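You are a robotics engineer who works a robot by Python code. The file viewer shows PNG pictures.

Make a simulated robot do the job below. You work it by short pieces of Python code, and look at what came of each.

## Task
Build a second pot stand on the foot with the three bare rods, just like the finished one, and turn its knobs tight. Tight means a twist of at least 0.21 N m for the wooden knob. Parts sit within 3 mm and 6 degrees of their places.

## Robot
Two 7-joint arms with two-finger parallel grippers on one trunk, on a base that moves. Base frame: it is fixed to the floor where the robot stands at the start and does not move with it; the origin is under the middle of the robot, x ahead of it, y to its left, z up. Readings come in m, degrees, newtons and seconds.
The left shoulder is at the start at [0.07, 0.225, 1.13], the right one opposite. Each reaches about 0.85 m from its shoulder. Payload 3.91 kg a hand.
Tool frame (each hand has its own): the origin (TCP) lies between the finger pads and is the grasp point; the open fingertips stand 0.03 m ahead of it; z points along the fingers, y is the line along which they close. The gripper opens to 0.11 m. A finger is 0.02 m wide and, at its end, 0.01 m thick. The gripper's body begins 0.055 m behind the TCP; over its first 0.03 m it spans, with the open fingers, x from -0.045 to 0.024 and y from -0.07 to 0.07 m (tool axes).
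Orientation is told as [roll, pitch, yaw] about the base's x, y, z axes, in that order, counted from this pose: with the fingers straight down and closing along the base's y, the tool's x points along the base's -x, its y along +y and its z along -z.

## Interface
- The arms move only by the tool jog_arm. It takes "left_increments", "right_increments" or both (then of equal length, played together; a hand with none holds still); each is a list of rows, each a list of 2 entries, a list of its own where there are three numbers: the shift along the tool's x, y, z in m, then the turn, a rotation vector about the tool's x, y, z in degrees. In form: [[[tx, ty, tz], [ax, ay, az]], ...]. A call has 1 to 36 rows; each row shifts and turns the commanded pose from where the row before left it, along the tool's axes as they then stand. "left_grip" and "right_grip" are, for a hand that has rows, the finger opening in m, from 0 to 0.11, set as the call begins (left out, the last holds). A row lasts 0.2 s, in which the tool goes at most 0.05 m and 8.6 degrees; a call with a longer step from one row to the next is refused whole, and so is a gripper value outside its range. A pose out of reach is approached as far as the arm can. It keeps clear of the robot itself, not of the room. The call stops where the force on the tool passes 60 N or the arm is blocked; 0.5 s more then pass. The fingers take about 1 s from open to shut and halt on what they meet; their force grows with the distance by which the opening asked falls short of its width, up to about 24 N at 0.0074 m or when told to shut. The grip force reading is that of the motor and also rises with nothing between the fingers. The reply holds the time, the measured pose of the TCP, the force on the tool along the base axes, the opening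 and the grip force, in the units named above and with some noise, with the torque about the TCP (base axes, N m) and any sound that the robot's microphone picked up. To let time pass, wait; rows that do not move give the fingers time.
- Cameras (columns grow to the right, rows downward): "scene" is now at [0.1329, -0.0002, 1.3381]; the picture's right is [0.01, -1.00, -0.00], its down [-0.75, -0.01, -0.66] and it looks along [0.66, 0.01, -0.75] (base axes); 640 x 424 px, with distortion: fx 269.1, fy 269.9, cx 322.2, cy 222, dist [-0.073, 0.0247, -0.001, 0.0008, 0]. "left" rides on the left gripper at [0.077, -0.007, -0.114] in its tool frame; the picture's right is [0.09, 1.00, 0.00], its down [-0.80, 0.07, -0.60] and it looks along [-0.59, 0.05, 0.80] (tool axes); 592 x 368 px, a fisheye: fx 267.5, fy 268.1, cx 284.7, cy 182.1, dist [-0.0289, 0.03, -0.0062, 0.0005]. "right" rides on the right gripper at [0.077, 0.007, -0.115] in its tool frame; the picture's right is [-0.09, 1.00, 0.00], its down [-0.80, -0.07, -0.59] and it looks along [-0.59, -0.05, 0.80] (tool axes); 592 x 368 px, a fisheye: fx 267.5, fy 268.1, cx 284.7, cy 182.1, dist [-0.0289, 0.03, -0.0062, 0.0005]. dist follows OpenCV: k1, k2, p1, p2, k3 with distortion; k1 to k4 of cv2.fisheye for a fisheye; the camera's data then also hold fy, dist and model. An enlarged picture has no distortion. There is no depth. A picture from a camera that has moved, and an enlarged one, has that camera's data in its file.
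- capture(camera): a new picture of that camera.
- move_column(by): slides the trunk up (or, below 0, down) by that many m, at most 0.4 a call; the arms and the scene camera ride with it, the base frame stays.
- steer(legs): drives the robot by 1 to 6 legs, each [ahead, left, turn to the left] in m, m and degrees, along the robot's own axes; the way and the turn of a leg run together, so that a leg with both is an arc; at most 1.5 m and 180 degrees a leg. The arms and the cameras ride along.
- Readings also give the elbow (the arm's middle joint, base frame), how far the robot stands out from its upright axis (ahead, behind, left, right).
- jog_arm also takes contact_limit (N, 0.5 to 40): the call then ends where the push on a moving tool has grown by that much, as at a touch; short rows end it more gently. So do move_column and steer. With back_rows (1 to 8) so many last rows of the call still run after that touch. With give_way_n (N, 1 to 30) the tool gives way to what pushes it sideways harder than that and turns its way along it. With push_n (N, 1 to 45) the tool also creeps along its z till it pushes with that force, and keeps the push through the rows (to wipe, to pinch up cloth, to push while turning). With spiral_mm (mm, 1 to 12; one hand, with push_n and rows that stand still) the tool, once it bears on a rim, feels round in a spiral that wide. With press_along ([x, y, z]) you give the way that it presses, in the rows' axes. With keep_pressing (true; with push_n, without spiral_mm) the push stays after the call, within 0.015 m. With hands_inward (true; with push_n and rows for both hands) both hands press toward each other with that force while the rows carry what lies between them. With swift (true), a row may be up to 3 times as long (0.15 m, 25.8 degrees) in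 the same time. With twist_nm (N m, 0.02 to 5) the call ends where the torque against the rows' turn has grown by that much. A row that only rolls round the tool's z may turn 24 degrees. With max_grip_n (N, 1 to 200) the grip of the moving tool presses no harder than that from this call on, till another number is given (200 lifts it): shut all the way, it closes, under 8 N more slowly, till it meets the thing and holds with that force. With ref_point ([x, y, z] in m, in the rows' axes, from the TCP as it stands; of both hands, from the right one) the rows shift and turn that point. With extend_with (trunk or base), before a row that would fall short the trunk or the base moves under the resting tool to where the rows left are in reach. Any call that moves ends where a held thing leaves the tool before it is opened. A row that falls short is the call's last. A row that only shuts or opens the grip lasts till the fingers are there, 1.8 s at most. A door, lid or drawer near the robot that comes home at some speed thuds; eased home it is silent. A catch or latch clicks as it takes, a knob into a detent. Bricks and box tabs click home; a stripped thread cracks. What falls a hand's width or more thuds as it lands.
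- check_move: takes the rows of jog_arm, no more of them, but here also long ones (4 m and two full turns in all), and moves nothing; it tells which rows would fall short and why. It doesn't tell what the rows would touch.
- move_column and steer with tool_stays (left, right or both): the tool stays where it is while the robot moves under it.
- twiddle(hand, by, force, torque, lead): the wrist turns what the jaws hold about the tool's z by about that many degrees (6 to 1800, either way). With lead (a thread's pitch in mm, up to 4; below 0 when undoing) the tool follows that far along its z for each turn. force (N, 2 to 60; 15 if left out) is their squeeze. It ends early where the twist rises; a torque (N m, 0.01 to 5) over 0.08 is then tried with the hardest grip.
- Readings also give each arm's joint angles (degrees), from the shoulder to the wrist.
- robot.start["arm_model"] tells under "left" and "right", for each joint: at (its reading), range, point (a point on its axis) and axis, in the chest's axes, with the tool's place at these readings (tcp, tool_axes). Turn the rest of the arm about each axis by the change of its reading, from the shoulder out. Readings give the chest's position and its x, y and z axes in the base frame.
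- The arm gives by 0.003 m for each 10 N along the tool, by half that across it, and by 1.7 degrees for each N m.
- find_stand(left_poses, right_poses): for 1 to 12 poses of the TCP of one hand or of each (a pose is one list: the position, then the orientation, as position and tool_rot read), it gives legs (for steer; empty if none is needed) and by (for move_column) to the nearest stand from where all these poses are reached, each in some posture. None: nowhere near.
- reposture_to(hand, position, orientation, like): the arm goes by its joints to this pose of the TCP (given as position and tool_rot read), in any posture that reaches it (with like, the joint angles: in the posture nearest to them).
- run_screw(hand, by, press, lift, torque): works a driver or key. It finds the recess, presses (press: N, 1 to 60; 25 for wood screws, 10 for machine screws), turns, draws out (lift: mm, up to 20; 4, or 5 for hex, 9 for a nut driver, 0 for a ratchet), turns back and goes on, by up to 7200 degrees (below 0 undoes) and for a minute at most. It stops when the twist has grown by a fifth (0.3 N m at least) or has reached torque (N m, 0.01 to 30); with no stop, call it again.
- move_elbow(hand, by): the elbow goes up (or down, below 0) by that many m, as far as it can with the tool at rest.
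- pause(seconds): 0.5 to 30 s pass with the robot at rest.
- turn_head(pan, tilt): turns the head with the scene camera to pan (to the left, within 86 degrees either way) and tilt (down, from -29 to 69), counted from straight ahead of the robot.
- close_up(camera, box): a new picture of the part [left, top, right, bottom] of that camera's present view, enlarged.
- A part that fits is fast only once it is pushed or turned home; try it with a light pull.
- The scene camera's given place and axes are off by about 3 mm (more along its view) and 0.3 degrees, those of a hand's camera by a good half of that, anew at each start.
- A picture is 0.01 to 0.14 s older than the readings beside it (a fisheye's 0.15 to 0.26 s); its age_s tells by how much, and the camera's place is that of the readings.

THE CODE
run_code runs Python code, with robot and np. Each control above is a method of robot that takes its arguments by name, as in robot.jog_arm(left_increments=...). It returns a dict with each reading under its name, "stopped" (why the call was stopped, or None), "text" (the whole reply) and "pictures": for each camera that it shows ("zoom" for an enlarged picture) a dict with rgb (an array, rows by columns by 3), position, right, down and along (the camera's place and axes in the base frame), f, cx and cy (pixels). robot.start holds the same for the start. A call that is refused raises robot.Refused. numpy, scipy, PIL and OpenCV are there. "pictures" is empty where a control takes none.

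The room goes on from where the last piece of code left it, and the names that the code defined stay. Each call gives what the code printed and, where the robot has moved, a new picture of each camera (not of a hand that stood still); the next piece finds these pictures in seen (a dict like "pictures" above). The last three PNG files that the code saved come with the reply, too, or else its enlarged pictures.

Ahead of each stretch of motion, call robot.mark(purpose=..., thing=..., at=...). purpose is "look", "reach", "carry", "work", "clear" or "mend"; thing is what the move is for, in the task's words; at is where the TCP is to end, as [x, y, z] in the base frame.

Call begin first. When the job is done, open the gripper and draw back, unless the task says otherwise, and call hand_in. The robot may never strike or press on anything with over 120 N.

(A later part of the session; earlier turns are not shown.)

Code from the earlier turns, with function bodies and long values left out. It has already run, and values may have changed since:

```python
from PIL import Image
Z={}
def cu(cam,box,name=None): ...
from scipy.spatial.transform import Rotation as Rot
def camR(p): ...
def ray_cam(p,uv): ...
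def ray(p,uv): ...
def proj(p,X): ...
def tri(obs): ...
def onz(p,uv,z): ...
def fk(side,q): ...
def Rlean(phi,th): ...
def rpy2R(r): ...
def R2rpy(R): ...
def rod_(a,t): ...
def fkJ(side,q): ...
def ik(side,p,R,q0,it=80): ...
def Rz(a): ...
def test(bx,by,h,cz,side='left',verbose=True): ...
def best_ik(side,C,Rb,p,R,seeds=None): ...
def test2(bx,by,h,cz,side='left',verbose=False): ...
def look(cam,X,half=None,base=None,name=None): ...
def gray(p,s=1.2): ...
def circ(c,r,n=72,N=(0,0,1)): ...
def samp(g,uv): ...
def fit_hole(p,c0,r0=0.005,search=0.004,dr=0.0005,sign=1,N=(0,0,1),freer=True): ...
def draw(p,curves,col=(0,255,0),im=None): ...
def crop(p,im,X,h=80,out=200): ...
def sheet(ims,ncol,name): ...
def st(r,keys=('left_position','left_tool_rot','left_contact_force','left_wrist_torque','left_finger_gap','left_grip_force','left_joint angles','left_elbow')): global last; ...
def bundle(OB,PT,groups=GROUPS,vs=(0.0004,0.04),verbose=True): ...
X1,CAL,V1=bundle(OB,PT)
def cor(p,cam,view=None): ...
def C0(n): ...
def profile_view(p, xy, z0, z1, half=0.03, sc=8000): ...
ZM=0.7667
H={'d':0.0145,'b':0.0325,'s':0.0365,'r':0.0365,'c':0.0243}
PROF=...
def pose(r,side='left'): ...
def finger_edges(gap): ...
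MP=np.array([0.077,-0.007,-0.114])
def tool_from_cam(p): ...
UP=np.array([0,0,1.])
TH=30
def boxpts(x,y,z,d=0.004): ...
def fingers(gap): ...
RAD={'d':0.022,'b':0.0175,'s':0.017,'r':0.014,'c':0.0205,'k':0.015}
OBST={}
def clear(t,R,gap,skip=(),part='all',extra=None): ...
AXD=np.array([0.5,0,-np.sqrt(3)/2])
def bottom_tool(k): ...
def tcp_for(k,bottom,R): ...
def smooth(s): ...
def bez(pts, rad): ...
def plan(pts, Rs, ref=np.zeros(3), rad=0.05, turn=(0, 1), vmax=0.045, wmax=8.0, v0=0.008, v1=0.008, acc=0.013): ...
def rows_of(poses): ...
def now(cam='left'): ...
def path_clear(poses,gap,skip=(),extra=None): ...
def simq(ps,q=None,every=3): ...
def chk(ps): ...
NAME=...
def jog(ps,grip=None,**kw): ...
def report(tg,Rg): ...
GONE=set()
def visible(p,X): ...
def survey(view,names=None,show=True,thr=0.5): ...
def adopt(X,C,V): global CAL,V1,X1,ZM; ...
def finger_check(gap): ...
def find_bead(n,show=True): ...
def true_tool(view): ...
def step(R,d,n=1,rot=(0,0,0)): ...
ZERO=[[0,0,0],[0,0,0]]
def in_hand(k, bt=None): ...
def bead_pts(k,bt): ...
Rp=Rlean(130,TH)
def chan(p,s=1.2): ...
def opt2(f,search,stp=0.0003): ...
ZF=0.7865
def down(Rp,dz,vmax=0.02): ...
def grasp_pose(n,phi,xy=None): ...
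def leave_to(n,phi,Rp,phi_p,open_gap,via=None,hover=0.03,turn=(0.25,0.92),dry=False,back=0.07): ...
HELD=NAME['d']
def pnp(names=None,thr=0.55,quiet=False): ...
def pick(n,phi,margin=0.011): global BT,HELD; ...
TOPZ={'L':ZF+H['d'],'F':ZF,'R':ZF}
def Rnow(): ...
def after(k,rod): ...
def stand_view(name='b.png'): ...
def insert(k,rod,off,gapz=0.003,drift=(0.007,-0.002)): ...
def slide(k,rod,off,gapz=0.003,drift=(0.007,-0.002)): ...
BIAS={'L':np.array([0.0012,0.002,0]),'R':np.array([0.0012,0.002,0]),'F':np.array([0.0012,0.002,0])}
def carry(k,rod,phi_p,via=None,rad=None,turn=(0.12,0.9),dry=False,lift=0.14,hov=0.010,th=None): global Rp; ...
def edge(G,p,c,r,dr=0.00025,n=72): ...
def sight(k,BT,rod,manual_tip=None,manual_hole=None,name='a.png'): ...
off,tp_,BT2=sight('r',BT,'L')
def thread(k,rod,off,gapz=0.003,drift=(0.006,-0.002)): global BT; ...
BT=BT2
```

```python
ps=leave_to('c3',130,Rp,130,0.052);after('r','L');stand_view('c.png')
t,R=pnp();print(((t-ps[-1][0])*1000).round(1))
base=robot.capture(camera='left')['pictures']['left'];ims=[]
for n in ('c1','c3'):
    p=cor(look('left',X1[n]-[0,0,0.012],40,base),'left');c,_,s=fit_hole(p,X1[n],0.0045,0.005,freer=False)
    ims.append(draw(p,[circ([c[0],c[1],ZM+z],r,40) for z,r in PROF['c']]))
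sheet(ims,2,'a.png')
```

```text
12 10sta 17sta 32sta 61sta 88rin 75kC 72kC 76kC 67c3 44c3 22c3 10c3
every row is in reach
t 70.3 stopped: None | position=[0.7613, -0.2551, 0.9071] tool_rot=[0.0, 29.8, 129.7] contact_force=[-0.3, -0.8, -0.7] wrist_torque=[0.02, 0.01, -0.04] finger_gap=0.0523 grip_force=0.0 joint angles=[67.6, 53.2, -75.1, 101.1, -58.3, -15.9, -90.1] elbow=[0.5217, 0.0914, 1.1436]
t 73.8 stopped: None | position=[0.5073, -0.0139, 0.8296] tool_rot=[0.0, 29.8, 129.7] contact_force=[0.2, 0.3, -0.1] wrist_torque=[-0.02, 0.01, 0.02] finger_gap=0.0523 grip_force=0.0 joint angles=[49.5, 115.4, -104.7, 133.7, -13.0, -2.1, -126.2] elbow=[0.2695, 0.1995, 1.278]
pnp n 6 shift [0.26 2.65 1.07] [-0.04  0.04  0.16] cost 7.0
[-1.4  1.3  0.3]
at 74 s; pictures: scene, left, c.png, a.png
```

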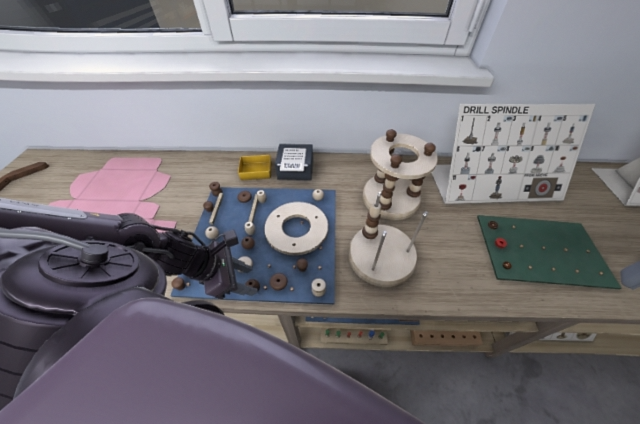

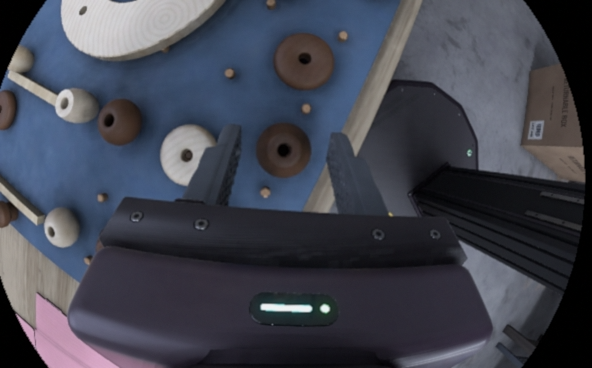

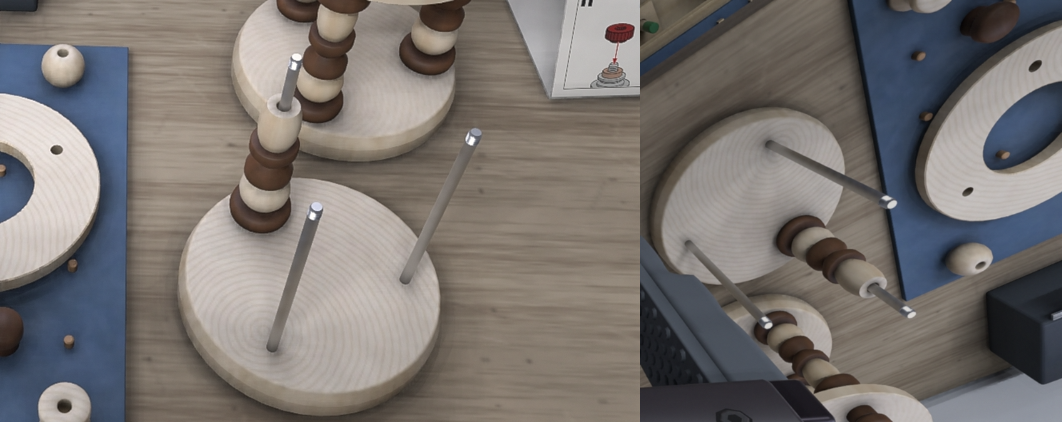

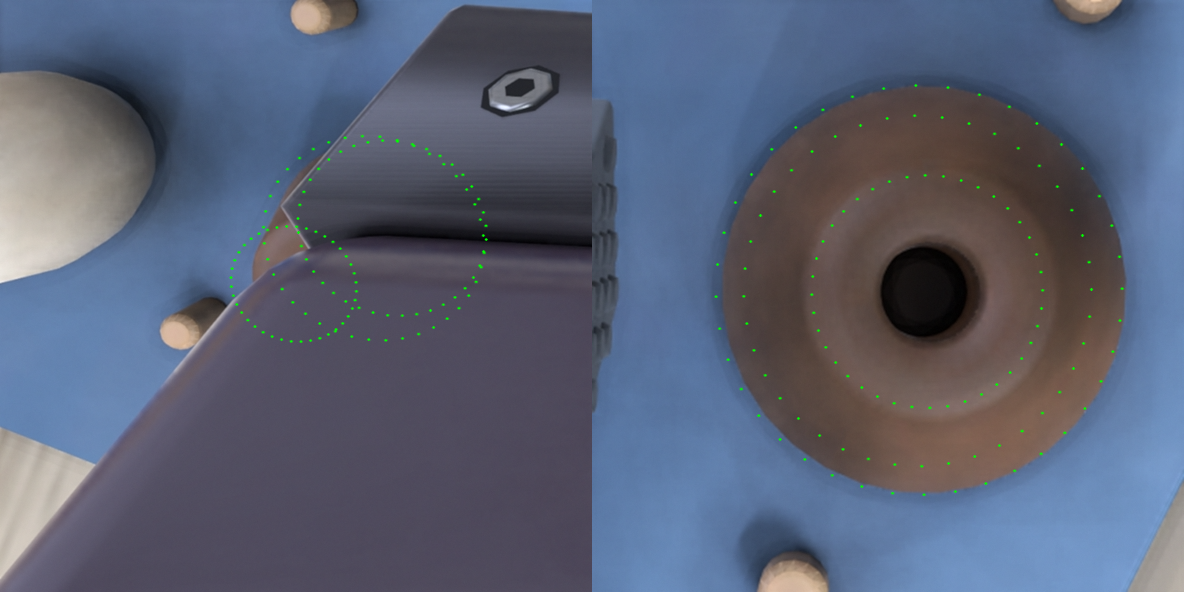

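```python
def pick(n,phi,margin=0.011):
    global BT,HELD
    k=n[0];t,R=pnp();tg,Rg=grasp_pose(n,phi);print('to go',((tg-t)*1000).round(1),Rot.from_matrix(Rg@R.T).as_rotvec(degrees=True).round(2))
    ps=plan([t,tg+[0,0,0.6*(t[2]-tg[2])],tg],[R,Rg],rad=0.008,turn=(0,0.6),vmax=0.005,v0=0.005,v1=0.003)
    gap=2*RAD[k]+margin;print(path_clear(ps[-3:],gap,(n,)))
    r=jog(ps,gap if abs(gap-last['left_finger_gap'])>0.0032 else None,contact_limit=3)
    t,R=pnp();e=t-tg;print('at grasp err',(e*1000).round(1))
    if np.abs(e[:2]).max()>0.003 or e[2]>(0.0016 if k in 'dc' else 0.003): print('NOT CLOSED');return False
    return close_on(n)
def close_on(n):
    global BT,HELD
    k=n[0];r=jog([ZERO],0.0);HELD=NAME[k]
    GONE.add(n);OBST.pop(n);t,R=pnp(quiet=True)
    top0=R.T@(X1[n]-t);top,s,p,c=in_hand(k,top0-H[k]*AXD);print('top in tool',top0,top,round(s,2))
    BT=top0-H[k]*(R.T@UP);BT[1]=-0.0006;Image.fromarray(p['rgb'][::2,::2]).save('b.png')
    return abs(r['left_finger_gap']-2*RAD[k]+0.0015)<0.002
BIAS['L']=np.array([0.002,0.002,0.002])
if pick('c3',130):
    if carry('c','L',130,lift=0.07): off,tp_,BT2=sight('c',BT,'L')
```

```text
pnp n 6 shift [0.26 2.66 1.07] [-0.04  0.04  0.17] cost 7.0
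to go [  1.4  -1.3 -30.4] [ 0.09 -0.03  0.29]
12xd 12xd
t 76.0 stopped: None | position=[0.5081, -0.0133, 0.8008] tool_rot=[0.2, 29.9, 130.2] contact_force=[0.0, 0.7, 0.2] wrist_torque=[0.02, -0.01, 0.0] finger_gap=0.0523 grip_force=0.1 joint angles=[48.3, 109.2, -108.2, 129.3, -8.0, -3.7, -126.9] elbow=[0.2943, 0.2026, 1.2581]
pnp n 5 shift [-0.84  0.33  0.22] [-0.07  0.15  0.07] cost 6.7
at grasp err [ 0.7 -1.3  0.7]
t 77.4 stopped: None | position=[0.5081, -0.0131, 0.7987] tool_rot=[0.1, 30.0, 130.2] contact_force=[0.2, 0.0, -1.0] wrist_torque=[0.02, 0.02, 0.04] finger_gap=0.0388 grip_force=24.0 joint angles=[48.2, 109.4, -108.3, 129.3, -7.7, -3.6, -127.0] elbow=[0.2959, 0.201, 1.2596]
top in tool [ 0.002  -0.0004  0.0126] [ 0.002  -0.0008  0.0125] 0.87
14 9peg 20peg 42d3 70d3 88kC 106kC 130kC 116F 96F 73L 48L 38L 26L 18L
every row is in reach
t 80.6 stopped: None | position=[0.7667, -0.2551, 0.9984] tool_rot=[-0.5, 29.9, 129.9] contact_force=[-0.2, -0.8, 0.1] wrist_torque=[0.03, -0.02, -0.01] finger_gap=0.0388 grip_force=23.9 joint angles=[78.1, 52.6, -70.5, 103.3, -71.6, -10.8, -81.9] elbow=[0.5386, 0.0892, 1.1759]
cam-pose err mm [ 3.84 -1.29 -1.17] deg [ 0.31 -0.23  0.1 ] | reading err [ 3.77 -0.43 -2.32] [ 0.35 -0.27  0.15]
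hole [194.8 184.7] 0.83 tip [200.7 199.1] 0.42 shift mm [ -1.54   0.39 -10.82] tip at [ 0.7707 -0.2609  0.9546] BT [-0.0104 -0.0005  0.0334]
at 81 s; pictures: scene, left, b.png, a.png
```

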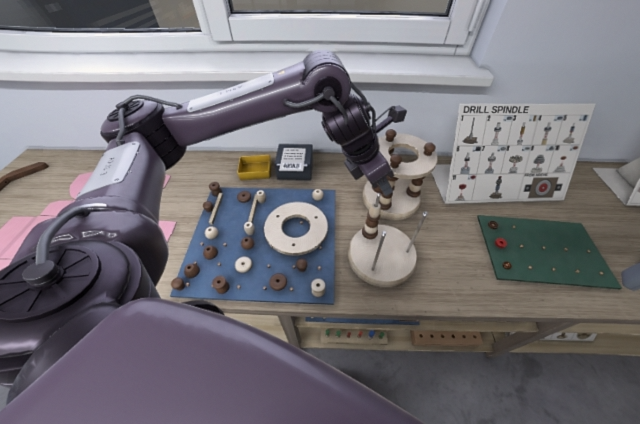

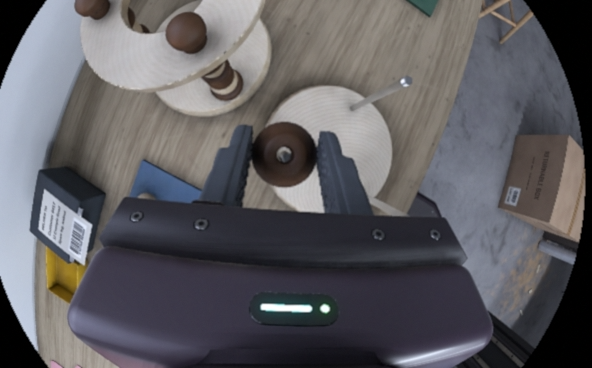

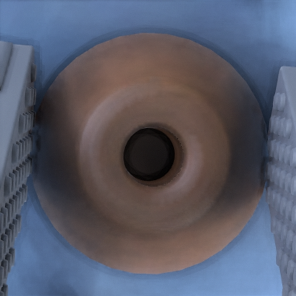

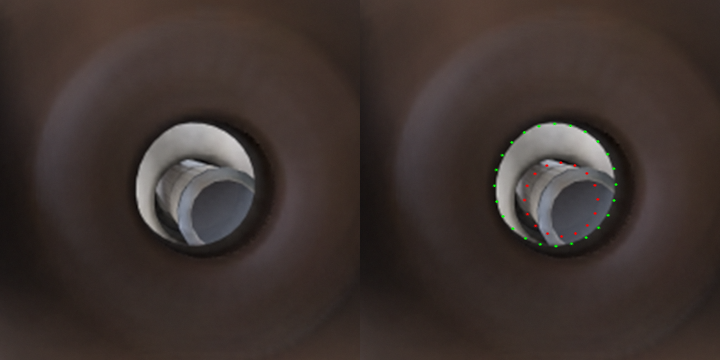

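```python
TIPC={'L':np.array([0.7667,-0.2619]),'R':X1['R'][:2].copy(),'F':X1['F'][:2].copy()}
def sight(k,BT,rod,manual_tip=None,manual_hole=None,name='a.png',search=0.0021):
    base=robot.capture(camera='left')['pictures']['left'];tt,RR=tool_from_cam(base)
    b=tt+RR@BT;p=cor(look('left',b,22,base),'left');G=chan(p,1.2);RH=0.00465*np.linalg.norm(BT-MP)/0.1705
    sq=lambda d:np.sqrt(np.abs(d))
    if manual_hole is None:
        d,s1=opt2(lambda x:-np.mean(sq(edge(G,p,b+[x[0],x[1],0],RH,0.00012))),0.0012,0.00015);hb=b+d
    else: hb=onz(p,np.array(manual_hole)+120,b[2]);s1=-1
    zt=X1[rod][2];t0=np.r_[TIPC[rod],zt];cu_=proj(p,hb)[0];rp=np.linalg.norm(proj(p,circ(hb,RH,8))-cu_,axis=1).mean()
    def f(x):
        tot=0;n=0
        for r_,dz in ((0.00298,0),(0.0039,-0.0025)):
            c=t0+[x[0],x[1],dz];m=np.linalg.norm(proj(p,circ(c,r_))-cu_,axis=1)<rp*0.9;tot+=np.sum((sq(edge(G,p,c,r_,0.00012))-0.15)*m);n+=m.sum()
        return -tot/np.sqrt((n+10)*144)*2
    if manual_tip is None: d,s2=opt2(f,search,0.00015);tp_=t0+d
    else: tp_=onz(p,np.array(manual_tip)+120,zt);s2=-1
    im=draw(p,[circ(hb,RH,24)]);im=draw(p,[circ(tp_,0.003,16)],(255,0,0),im)
    Image.fromarray(np.hstack([p['rgb'][120:480,120:480],im[120:480,120:480]])).save(name)
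    off=tp_-hb;print('hole',proj(p,hb)[0].round(1)-120,round(s1,2),'tip',proj(p,tp_)[0].round(1)-120,round(s2,2),'shift mm',(off*1000).round(2),'tip at',tp_,'BT',RR.T@(hb-tt))
    return off,tp_,RR.T@(hb-tt)
off,tp_,BT2=sight('c',BT,'L',name='b.png')
off2,_,_=sight('c',BT,'L',manual_tip=(228,217),name='c.png')
if np.linalg.norm(off-off2)<0.0006:
    BT=BT2
    ok=thread('c','L',off)
    if ok: ps=leave_to('d3',118,Rp,130,0.057,dry=True);simq(ps)
```

```text
hole [194.8 184.7] 0.83 tip [226.6 216.5] 0.45 shift mm [ -4.05  -0.09 -10.82] tip at [ 0.7682 -0.2614  0.9546] BT [-0.0104 -0.0005  0.0334]
hole [194.8 184.7] 0.83 tip [228. 217.] -1 shift mm [ -4.16  -0.14 -10.82] tip at [ 0.7681 -0.2615  0.9546] BT [-0.0104 -0.0005  0.0334]
t 81.5 stopped: None | position=[0.762, -0.2575, 0.9914] tool_rot=[-0.5, 29.9, 129.9] contact_force=[0.2, 0.6, -0.6] wrist_torque=[0.0, 0.03, 0.04] finger_gap=0.0388 grip_force=24.4 joint angles=[77.1, 53.1, -70.8, 104.5, -70.8, -11.4, -81.7] elbow=[0.5357, 0.0902, 1.1725]
hole [194.6 184.9] 0.84 tip [190.7 165.5] 0.77 shift mm [ 1.15 -0.92 -3.91] tip at [ 0.767  -0.2631  0.9546] BT [-0.0104 -0.0005  0.0334]
t 82.7 stopped: None | position=[0.7617, -0.256, 0.9734] tool_rot=[-0.5, 29.9, 129.9] contact_force=[0.5, 0.1, 0.5] wrist_torque=[-0.01, 0.0, 0.04] finger_gap=0.0388 grip_force=24.2 joint angles=[75.3, 53.1, -71.6, 104.1, -68.5, -12.7, -83.0] elbow=[0.5316, 0.0878, 1.1666]
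t 83.9 stopped: None | position=[0.7611, -0.2562, 0.9429] tool_rot=[-0.5, 30.0, 129.9] contact_force=[2.4, -0.1, 0.2] wrist_torque=[-0.01, -0.01, 0.01] finger_gap=0.0388 grip_force=24.2 joint angles=[71.7, 53.4, -73.2, 103.5, -64.0, -14.8, -85.6] elbow=[0.5281, 0.0921, 1.1528]
bottom [ 0.7665 -0.2627  0.9091] goal 0.9094999999999999
10 9sta 17sta 33sta 65sta 95xs 79xs 69kC 56kC 33d3 20d3
every row is in reach
0 [ 75.  53. -77. 103. -62. -13. -85.] 0.0 [0.53 0.09 1.16]
3 [ 76.  69. -81. 118. -59. -11. -84.] 0.0 [0.48 0.15 1.18]
6 [  61.   95.  -80.  134.  -45.   -5. -102.] 0.0 [0.36 0.2  1.22]
9 [  42.  105.  -85.  133.  -24.   -3. -122.] 0.0 [0.32 0.2  1.25]
10 [  37.  103.  -83.  131.  -21.   -3. -123.] 0.0 [0.33 0.2  1.25]
at 84 s; pictures: scene, left, b.png, c.png, a.png
```

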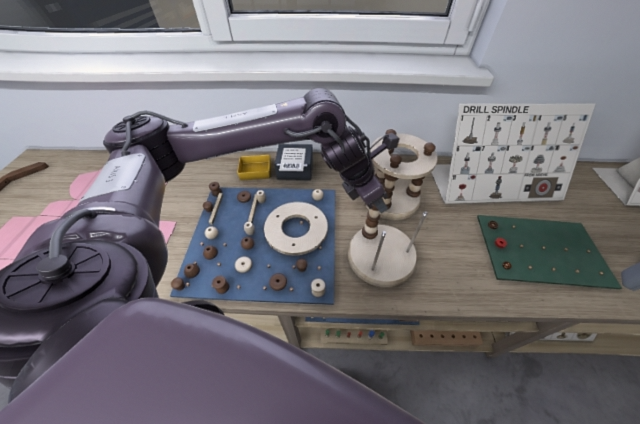

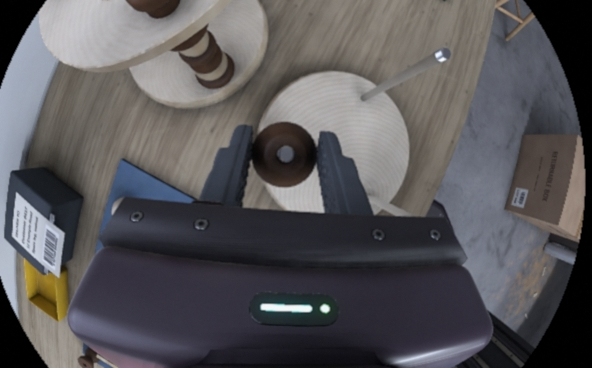

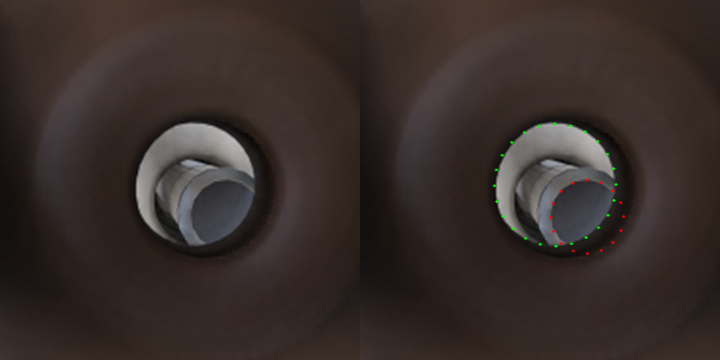

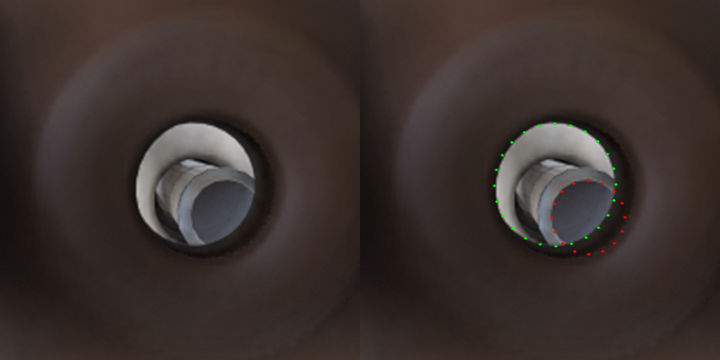

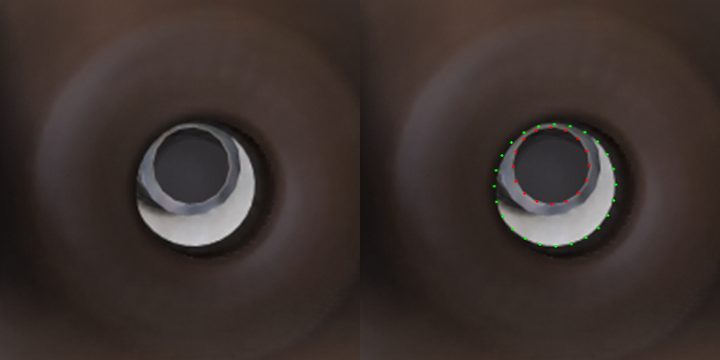

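```python
ps=leave_to('d3',118,Rp,130,0.057);after('c','L');stand_view('c.png')
t,R=pnp();print(((t-ps[-1][0])*1000).round(1))
# dry plan of the carry to the right rod
BTn=np.array([-0.009,-0.0006,0.033]);tg,Rg=grasp_pose('d3',118);b0=tg+Rg@BTn;tip=X1['R']
for phi in (190,195):
    Rp_=Rlean(phi,TH)
    pp=plan([b0,b0+[0,0,0.06],np.r_[b0[:2]+[0.09,-0.05],0.985],tip+[-0.03,0.06,0.05],tip+[0,0,0.04],tip+[0,0,0.01]],[Rg,Rp_],ref=BTn,rad=[(0.035,0.1),0.1,0.1,(0.04,0.02)],turn=(0.2,0.9))
    dn=plan([pp[-1][0],pp[-1][0]-[0,0,0.16]],[Rp_,Rp_],vmax=0.04,v0=0.04,v1=0.04)
    print(len(pp),path_clear(pp+dn[1:],0.044,('d3','foot','R')));print(chk([(t,R),(tg,Rg)]+pp[1:]+dn[1:]));simq(pp+dn[1:],every=2)
```

```text
10 9sta 17sta 33sta 65sta 95xs 79xs 69kC 56kC 33d3 20d3
every row is in reach
t 84.7 stopped: None | position=[0.7608, -0.2559, 0.9428] tool_rot=[-0.5, 29.8, 129.9] contact_force=[-0.1, 0.5, 0.0] wrist_torque=[-0.03, 0.0, -0.01] finger_gap=0.0562 grip_force=0.0 joint angles=[71.8, 53.4, -73.2, 103.4, -64.1, -14.7, -85.6] elbow=[0.5281, 0.0921, 1.1528]
t 87.3 stopped: None | position=[0.5431, -0.0685, 0.83] tool_rot=[-0.5, 30.0, 118.0] contact_force=[0.3, 0.1, -0.8] wrist_torque=[0.01, 0.0, 0.0] finger_gap=0.0562 grip_force=0.1 joint angles=[49.5, 102.9, -94.9, 131.1, -22.5, -4.4, -125.4] elbow=[0.3225, 0.2064, 1.2399]
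pnp n 5 shift [0.19 0.54 0.24] [0.02 0.05 0.09] cost 1.4
[-1.5  1.7  0.3]
17 17peg 33peg 47kC 72kC 103kC 134xs 122F 100F 80F 59F 51F 55F 67F 75F 81sta 70F 40F 18F 17F 17F 17F
every row is in reach
0 [  42.   98.  -92.  127.  -18.   -5. -127.] 0.0 [0.35 0.2  1.23]
2 [  36.  104.  -81.  132.  -22.   -3. -122.] 0.0 [0.33 0.2  1.25]
4 [  41.  107.  -66.  137.  -36.    1. -108.] 0.0 [0.32 0.2  1.27]
6 [ 47. 100. -50. 140. -54.  -3. -81.] 0.0 [0.35 0.2  1.24]
8 [ 64.  76. -53. 137. -80. -14. -51.] 0.0 [0.44 0.17 1.18]
10 [107.  56. -96. 130. -80. -16. -19.] 0.0 [0.52 0.1  1.26]
12 [ 123.   29. -115.  117.  -74.   -8.    8.] 0.0 [ 0.55 -0.02  1.35]
14 [ 122.    9. -119.   97.  -72.    0.   17.] 0.0 [ 0.56 -0.12  1.36]
16 [ 117.    6. -119.   92.  -72.   -3.   16.] 0.0 [ 0.57 -0.14  1.34]
18 [ 106.    6. -118.   89.  -71.  -12.   15.] 0.0 [ 0.59 -0.14  1.28]
20 [  94.    7. -115.   83.  -71.  -23.   10.] 0.0 [ 0.6  -0.14  1.22]
21 [  87.    7. -113.   80.  -70.  -28.    6.] 0.0 [ 0.6  -0.14  1.19]
17 17peg 34peg 49kC 75kC 108kC 137xs 120F 98F 80F 60F 52F 55F 66F 72F 82L 73F 44F 25F 22F 22F 22F
every row is in reach
0 [  42.   98.  -92.  127.  -18.   -5. -127.] 0.0 [0.35 0.2  1.23]
2 [  37.  104.  -81.  132.  -23.   -3. -122.] 0.0 [0.33 0.2  1.26]
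4 [  42.  107.  -66.  138.  -37.    1. -107.] 0.0 [0.32 0.2  1.27]
6 [ 47.  98. -50. 141. -55.  -4. -78.] 0.0 [0.35 0.2  1.24]
8 [ 67.  75. -56. 138. -81. -16. -47.] 0.0 [0.45 0.17 1.18]
10 [ 110.   54. -100.  130.  -80.  -16.  -14.] 0.0 [0.53 0.09 1.27]
12 [ 124.   27. -116.  117.  -74.   -6.   12.] 0.0 [ 0.55 -0.02  1.36]
14 [ 123.    6. -120.   95.  -73.    3.   22.] 0.0 [ 0.55 -0.13  1.37]
16 [ 117.    3. -120.   90.  -73.   -0.   21.] 0.0 [ 0.56 -0.15  1.34]
18 [ 107.    3. -120.   87.  -72.  -10.   20.] 0.0 [ 0.58 -0.16  1.29]
20 [  95.    4. -117.   81.  -72.  -20.   16.] 0.0 [ 0.59 -0.16  1.23]
21 [  88.    4. -114.   77.  -72.  -26.   12.] 0.0 [ 0.59 -0.15  1.19]
at 87 s; pictures: scene, left, c.png
```

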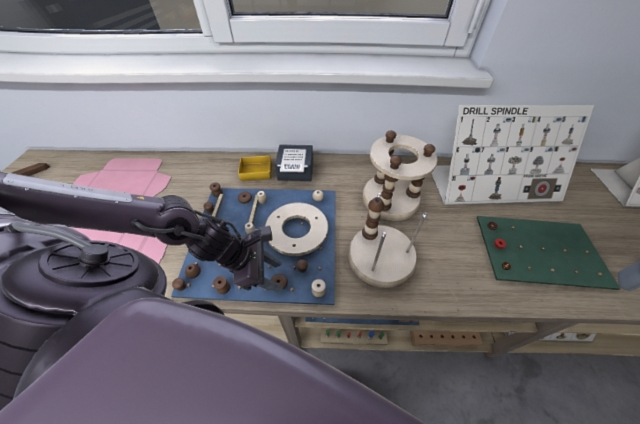

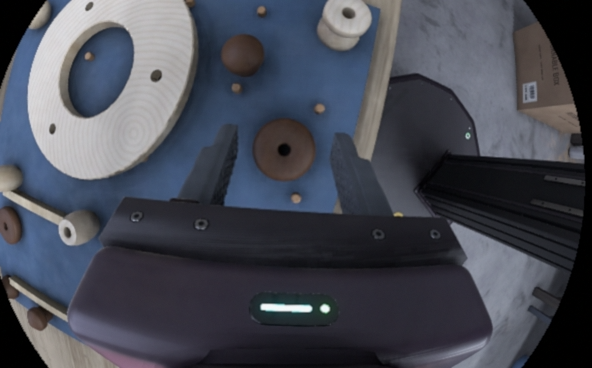

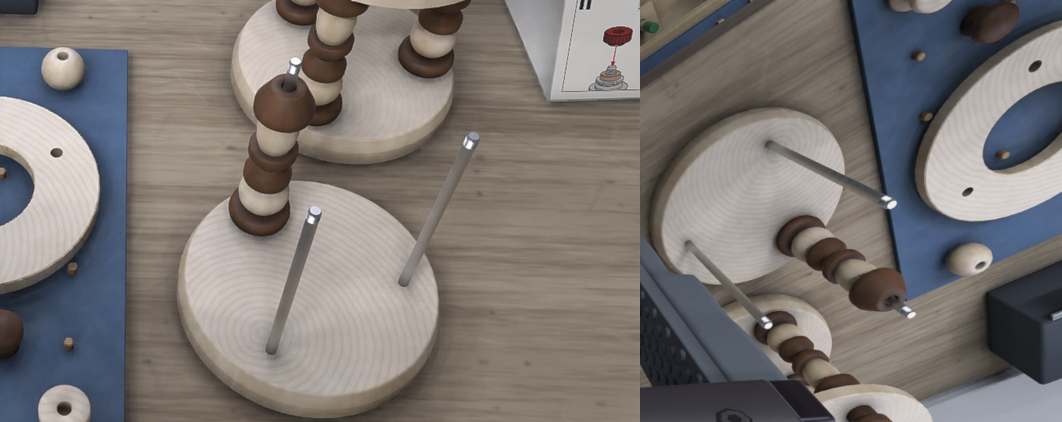

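```python
def carry(k,rod,phi_p,via=None,rad=None,turn=(0.12,0.9),dry=False,lift=0.14,hov=0.011,th=None):
    global Rp
    t,R=pnp(quiet=True);Rp=Rlean(phi_p,TH if th is None else th);b0=t+R@BT;tip=X1[rod]+BIAS[rod]
    if callable(via): via=via(b0,tip)
    if via is None:
        d=tip[:2]-b0[:2];d=np.r_[d/np.linalg.norm(d),0];via=[b0+[0,0,lift],tip-0.11*d+[0,0,0.045]];rad=[(lift-0.03,0.15),0.15]
    ps=plan([b0]+via+[tip+[0,0,0.04],tip+[0,0,hov]],[R,Rp],ref=BT,rad=rad+[(0.04,0.02)],turn=turn,v1=0.004)
    print(len(ps)-1,path_clear(ps,2*RAD[k],extra=bead_pts(k,BT)));c=chk(ps);print(c)
    if dry or not c.startswith('every'): return None
    robot.mark(purpose='carry',thing=NAME[k],at=(np.r_[tip[:2],max(TOPZ[rod],ZF+0.02)]-Rp@BT).round(4).tolist())
    r=jog(ps+[ps[-1]]*2);report(*ps[-1]);return ps
BIAS['R']=np.array([0.0005,0.001,0.002]);BIAS['F']=np.array([0.0005,0.001,0.002])
if pick('d3',118):
    if carry('d','R',194,via=lambda b0,tip:[b0+[0,0,0.06],np.r_[b0[:2]+[0.09,-0.05],0.985],tip+[-0.03,0.06,0.05]],rad=[(0.035,0.1),0.1,0.1],turn=(0.2,0.9)):
        off,tp_,BT2=sight('d',BT,'R',search=0.003)
```

```text
pnp n 5 shift [0.19 0.54 0.24] [0.02 0.05 0.09] cost 1.4
to go [  1.5  -1.7 -30.3] [-0.12  0.43 -0.32]
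16peg 14peg
t 89.0 stopped: None | position=[0.5482, -0.0703, 0.8001] tool_rot=[0.2, 29.6, 117.7] contact_force=[0.1, -0.7, 0.2] wrist_torque=[-0.02, -0.01, 0.01] finger_gap=0.0562 grip_force=0.1 joint angles=[47.4, 97.6, -96.6, 126.3, -19.6, -5.1, -126.9] elbow=[0.3435, 0.206, 1.2271]
pnp n 3 shift [-0.72 -0.    4.17] [-0.03 -0.01  0.03] cost 2.9
at grasp err [ 1.5 -0.7  4.5]
NOT CLOSED
at 89 s; pictures: scene, left, 536_zoom.png, 537_zoom.png, 538_zoom.png
```

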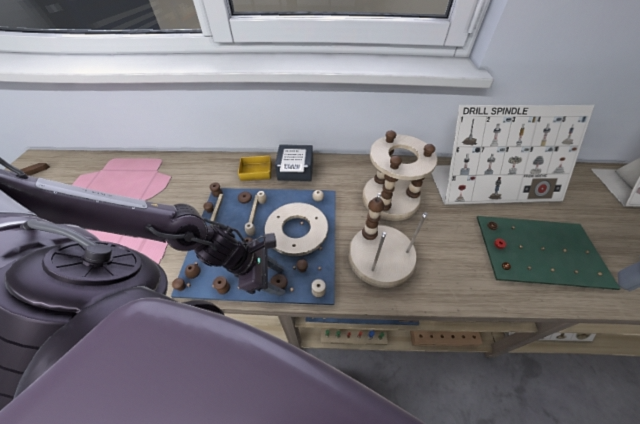

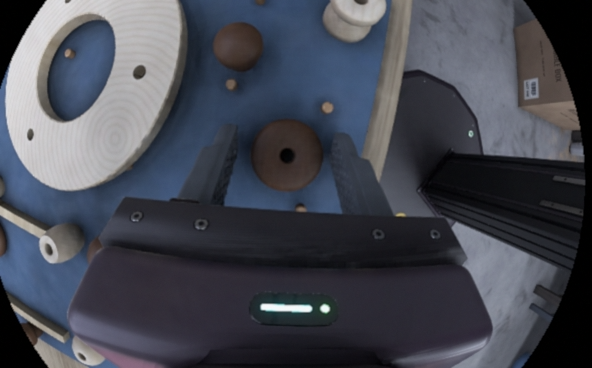

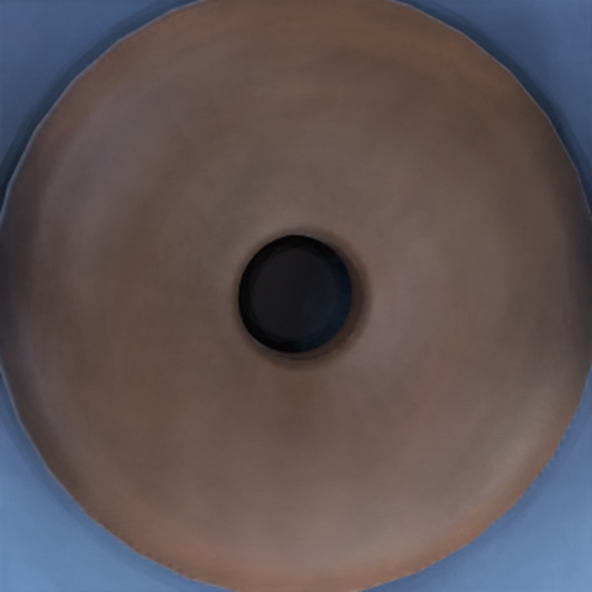

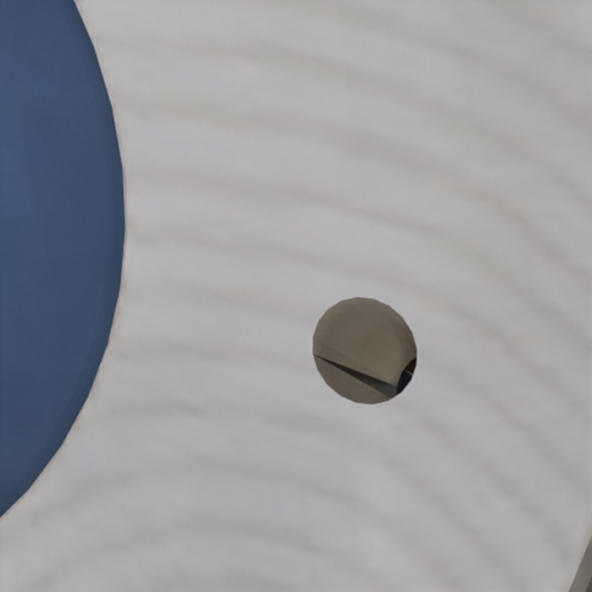

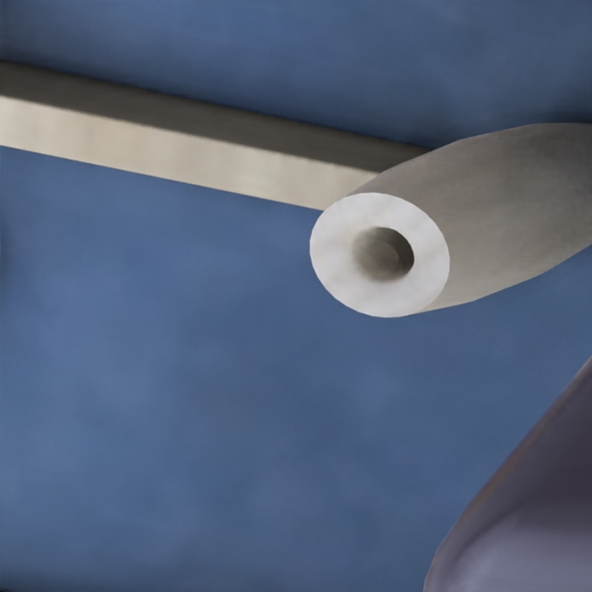

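```python
def settle_and_close(n,phi):
    k=n[0];tg,Rg=grasp_pose(n,phi);t,R=pnp();e=t-tg;print('at grasp err',(e*1000).round(1))
    if np.abs(e[:2]).max()>0.003 or e[2]>(0.0016 if k in 'dc' else 0.003): print('NOT CLOSED');return False
    return close_on(n)
def pick(n,phi,margin=0.011):
    k=n[0];t,R=pnp();tg,Rg=grasp_pose(n,phi);print('to go',((tg-t)*1000).round(1),Rot.from_matrix(Rg@R.T).as_rotvec(degrees=True).round(2))
    ps=plan([t,tg+[0,0,0.6*(t[2]-tg[2])],tg],[R,Rg],rad=0.008,turn=(0,0.6),vmax=0.005,v0=0.005,v1=0.003)
    gap=2*RAD[k]+margin;print(path_clear(ps[-3:],gap,(n,)))
    r=jog(ps+[ps[-1]],gap if abs(gap-last['left_finger_gap'])>0.0032 else None,contact_limit=3)
    return settle_and_close(n,phi)
viaR=lambda b0,tip:[b0+[0,0,0.06],np.r_[b0[:2]+[0.09,-0.05],0.985],tip+[-0.03,0.06,0.05]]
r=jog([ZERO])
if settle_and_close('d3',118):
    if carry('d','R',194,via=viaR,rad=[(0.035,0.1),0.1,0.1],turn=(0.2,0.9)):
        off,tp_,BT2=sight('d',BT,'R',search=0.003)
```

```text
t 89.3 stopped: None | position=[0.548, -0.0705, 0.8002] tool_rot=[0.2, 29.6, 117.7] contact_force=[0.6, -0.1, 1.6] wrist_torque=[0.04, -0.03, -0.02] finger_gap=0.0562 grip_force=0.0 joint angles=[47.4, 97.6, -96.6, 126.4, -19.6, -5.1, -127.0] elbow=[0.3435, 0.206, 1.2271]
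pnp n 3 shift [-0.49  0.69  0.8 ] [-0.03  0.02  0.05] cost 0.6
at grasp err [ 1.4 -0.2  1.1]
t 90.5 stopped: None | position=[0.5461, -0.0713, 0.8] tool_rot=[0.4, 29.7, 117.9] contact_force=[0.3, -0.1, 0.2] wrist_torque=[0.01, -0.05, -0.01] finger_gap=0.0441 grip_force=23.5 joint angles=[47.4, 97.5, -96.5, 126.3, -19.7, -4.9, -126.8] elbow=[0.3458, 0.2034, 1.2233]
top in tool [-0.0036  0.0002  0.0209] [-0.003  -0.0011  0.0212] 1.05
17 10peg 20peg 36kC 60kC 96kC 128kC 127F 106F 88F 69F 56F 51F 51F 50R 40R 29R 22R
every row is in reach
t 95.2 stopped: None | position=[0.7363, -0.3761, 1.001] tool_rot=[-0.1, 30.4, -166.2] contact_force=[0.2, -0.6, -0.4] wrist_torque=[0.02, 0.01, -0.01] finger_gap=0.0441 grip_force=23.9 joint angles=[118.7, 3.6, -121.2, 91.3, -71.8, -0.5, 20.4] elbow=[0.5582, -0.1499, 1.3443]
cam-pose err mm [1.18 0.39 0.2 ] deg [ 0.24 -0.56 -0.11] | reading err [ 0.16 -0.47 -0.97] [ 0.18 -0.37 -0.15]
hole [193.  175.4] 0.83 tip [166.1 183.5] 0.57 shift mm [ -1.23   1.43 -13.28] tip at [ 0.7438 -0.3712  0.9546] BT [-0.0105 -0.0006  0.0337]
at 95 s; pictures: scene, left, b.png, a.png
```

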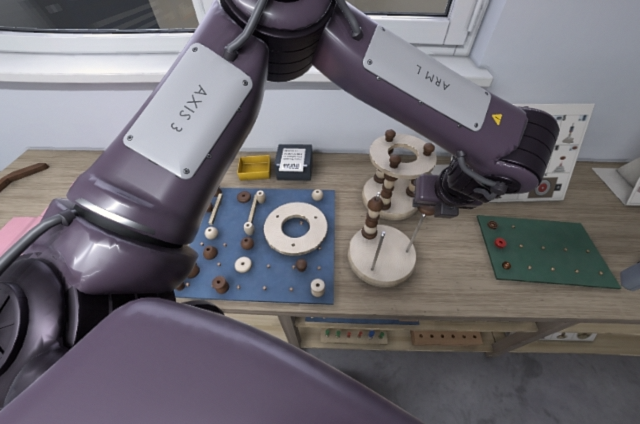

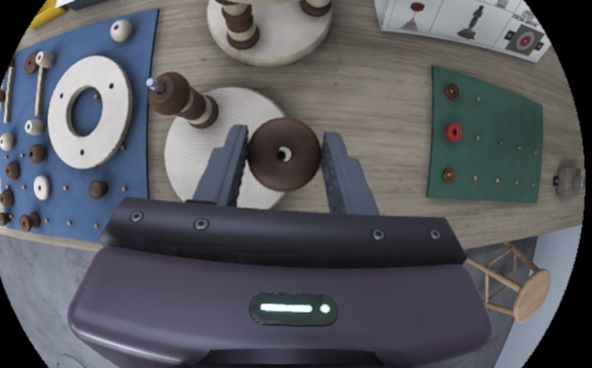

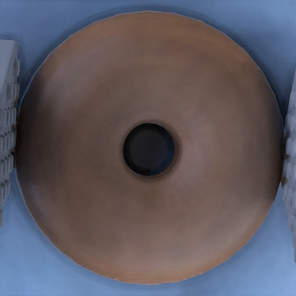

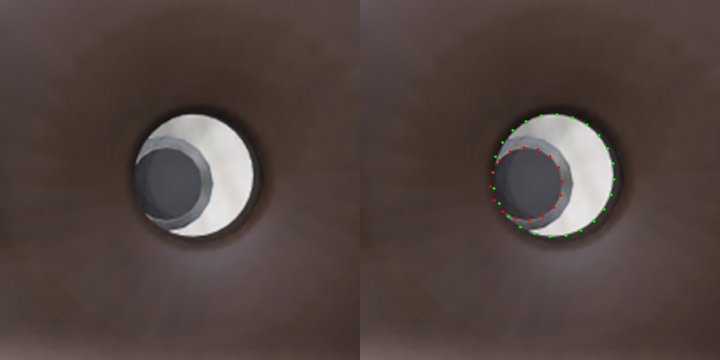

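```python
TIPC['R']=tp_[:2].copy();X1['R'][:2]=tp_[:2];OBST['R']=(*tp_[:2],0.004,0.954);BT=BT2
ok=thread('d','R',off,drift=(0,0))
stand_view('b.png')
```

```text
t 96.0 stopped: None | position=[0.7361, -0.3742, 0.9918] tool_rot=[0.0, 30.5, -166.3] contact_force=[0.0, 0.4, 0.6] wrist_torque=[0.0, -0.01, 0.0] finger_gap=0.0441 grip_force=24.2 joint angles=[117.9, 3.7, -121.6, 91.6, -71.3, -1.5, 20.9] elbow=[0.5625, -0.1503, 1.3455]
hole [193.8 184.2] 0.81 tip [208.3 192.5] 0.71 shift mm [-0.25 -1.4  -3.07] tip at [ 0.7437 -0.3737  0.9546] BT [-0.0105 -0.0006  0.0337]
t 97.3 stopped: None | position=[0.7344, -0.376, 0.9756] tool_rot=[-0.2, 30.3, -166.2] contact_force=[0.5, -0.1, -0.3] wrist_torque=[0.02, -0.01, 0.0] finger_gap=0.0441 grip_force=23.5 joint angles=[116.0, 2.9, -122.3, 91.1, -70.5, -2.9, 21.6] elbow=[0.5665, -0.1523, 1.3327]
t 99.5 stopped: None | position=[0.7357, -0.3751, 0.8381] tool_rot=[0.0, 30.5, -166.1] contact_force=[0.5, -0.9, -0.1] wrist_torque=[-0.06, 0.01, -0.03] finger_gap=0.0441 grip_force=23.6 joint angles=[96.2, 0.2, -126.5, 80.7, -64.2, -17.5, 18.8] elbow=[0.5847, -0.1691, 1.2357]
bottom [ 0.7435 -0.3715  0.8045] goal 0.8045
at 100 s; pictures: scene, left, a.png, b.png
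```

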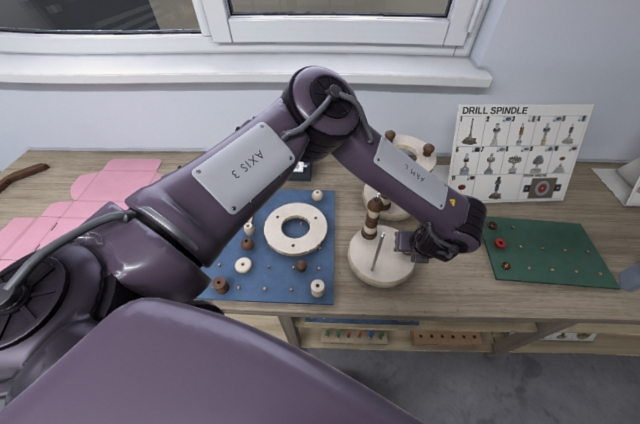

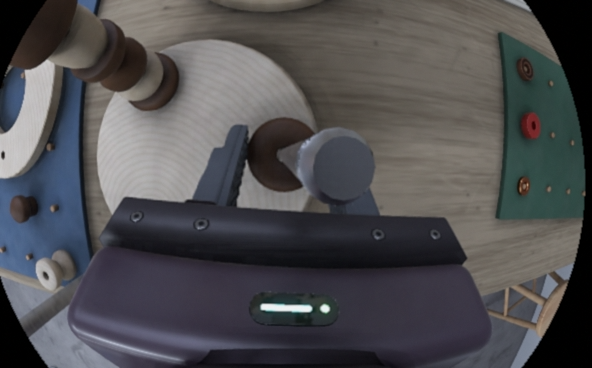

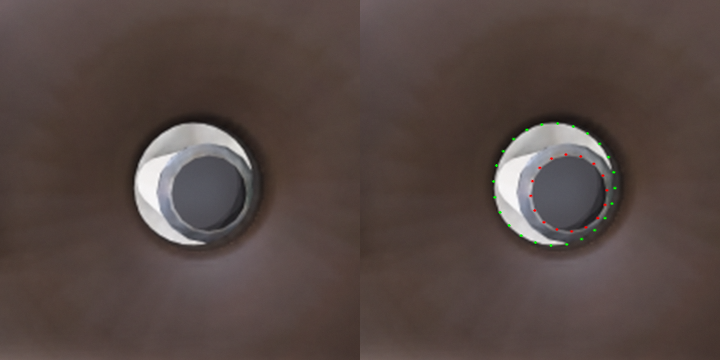

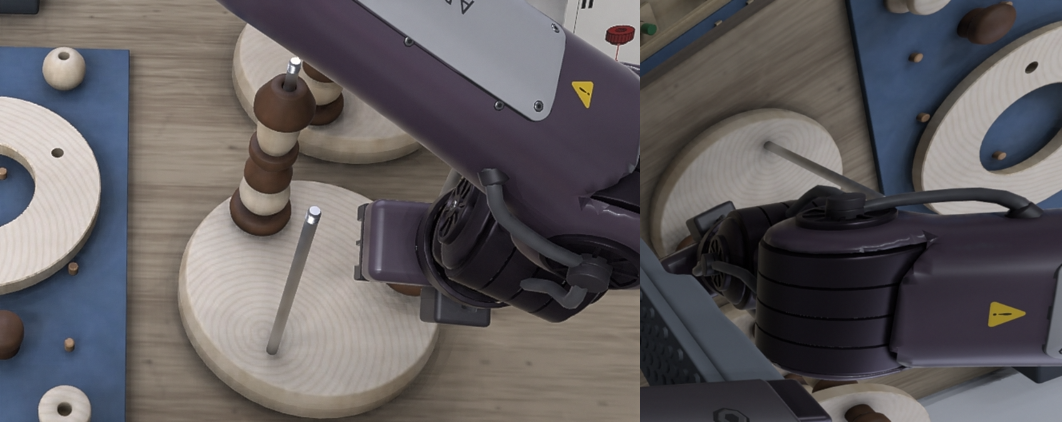

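```python
TIPC['R']=np.array([0.7435,-0.3727]);X1['R'][:2]=TIPC['R']
def leave_to(n,phi,Rp,phi_p,open_gap,via=None,hover=0.03,turn=(0.25,0.92),dry=False,back=0.07,rad=0.06):
    t,_=now();Rp=Rnow()[1];tg,Rg=grasp_pose(n,phi);l=np.array([np.cos(np.radians(phi_p)),np.sin(np.radians(phi_p)),0])
    if callable(via): via=via(t,tg)
    if via is None: via=[t+l*back+[0,0,max(0.01,0.89-t[2]) if t[2]<0.9 else 0.01],tg+[0,0,0.085]]
    ps=plan([t]+via+[tg+[0,0,hover]],[Rp,Rlean((phi+phi_p)/2,TH),Rg],rad=rad,turn=turn,v1=0.006)
    print(len(ps)-1,path_clear(ps,open_gap,('foot',)));c=chk(ps);print(c)
    if dry or not c.startswith('every'): return None
    robot.mark(purpose='clear',thing=HELD,at=ps[3][0].round(4).tolist())
    r=jog([ZERO],open_gap)
    robot.mark(purpose='reach',thing=NAME[n[0]],at=tg.round(4).tolist())
    r=jog(ps+[ps[-1]]);return ps
v=lambda t,tg:[np.r_[t[:2],1.025],np.r_[0.80,-0.17,1.025],tg+[0,0,0.10]]
leave_to('b3',188,Rp,194,0.054,via=v,rad=[(0.04,0.05),0.1,(0.1,0.04)],dry=True)
```

```text
16 12R 12R 13R 22R 21R 33R 40L 43L 44L 48mod 59mod 68sta 71mod 42b3 18b3 10b3
every row is in reach
at 100 s; pictures: scene
```

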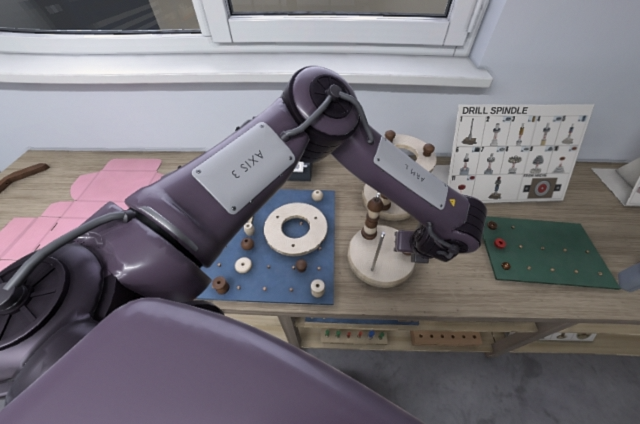

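```python
ps=leave_to('b3',188,Rp,194,0.054,via=v,rad=[(0.04,0.05),0.1,(0.1,0.04)]);after('d','R');stand_view('c.png')
if ps and pick('b3',188):
    if carry('b','R',194,via=lambda b0,tip:[b0+[0,0,0.13],np.r_[0.80,-0.15,1.0],tip+[0.015,0.06,0.045]],rad=[(0.09,0.05),0.06,0.1]):
        off,tp_,BT2=sight('b',BT,'R')
```

```text
16 12R 12R 13R 22R 21R 33R 40L 43L 44L 48mod 59mod 68sta 71mod 42b3 18b3 10b3
every row is in reach
t 100.3 stopped: None | position=[0.7347, -0.3757, 0.8382] tool_rot=[-0.2, 30.6, -166.2] contact_force=[-0.3, 0.2, 0.5] wrist_torque=[-0.04, 0.03, 0.01] finger_gap=0.0542 grip_force=0.0 joint angles=[96.2, 0.0, -126.5, 80.5, -64.4, -17.4, 18.9] elbow=[0.5872, -0.1715, 1.2351]
t 104.6 stopped: None | position=[0.8515, -0.0711, 0.8318] tool_rot=[0.0, 29.9, -171.9] contact_force=[-0.4, -0.3, 0.5] wrist_torque=[-0.04, -0.01, -0.01] finger_gap=0.0542 grip_force=0.2 joint angles=[92.6, 51.9, -121.9, 84.9, -42.1, -20.0, -38.5] elbow=[0.54, 0.0834, 1.2083]
pnp n 3 shift [-1.2   2.52  0.16] [ 0.    0.02 -0.08] cost 3.1
to go [  1.9  -0.9 -28.1] [-0.01 -0.07 -0.17]
30rin 27rin
t 106.3 stopped: None | position=[0.8519, -0.0724, 0.8046] tool_rot=[0.0, 29.8, -171.9] contact_force=[-1.0, -0.3, -0.9] wrist_torque=[0.01, 0.0, 0.04] finger_gap=0.0479 grip_force=0.1 joint angles=[88.8, 49.7, -122.2, 81.5, -38.7, -20.0, -39.0] elbow=[0.5456, 0.078, 1.1949]
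pnp n 2 shift [-0.53 -0.53  0.83] [-0.02  0.01 -0.15] cost 1.2
at grasp err [-0.9 -3.   3.3]
NOT CLOSED
at 106 s; pictures: scene, left, c.png
```

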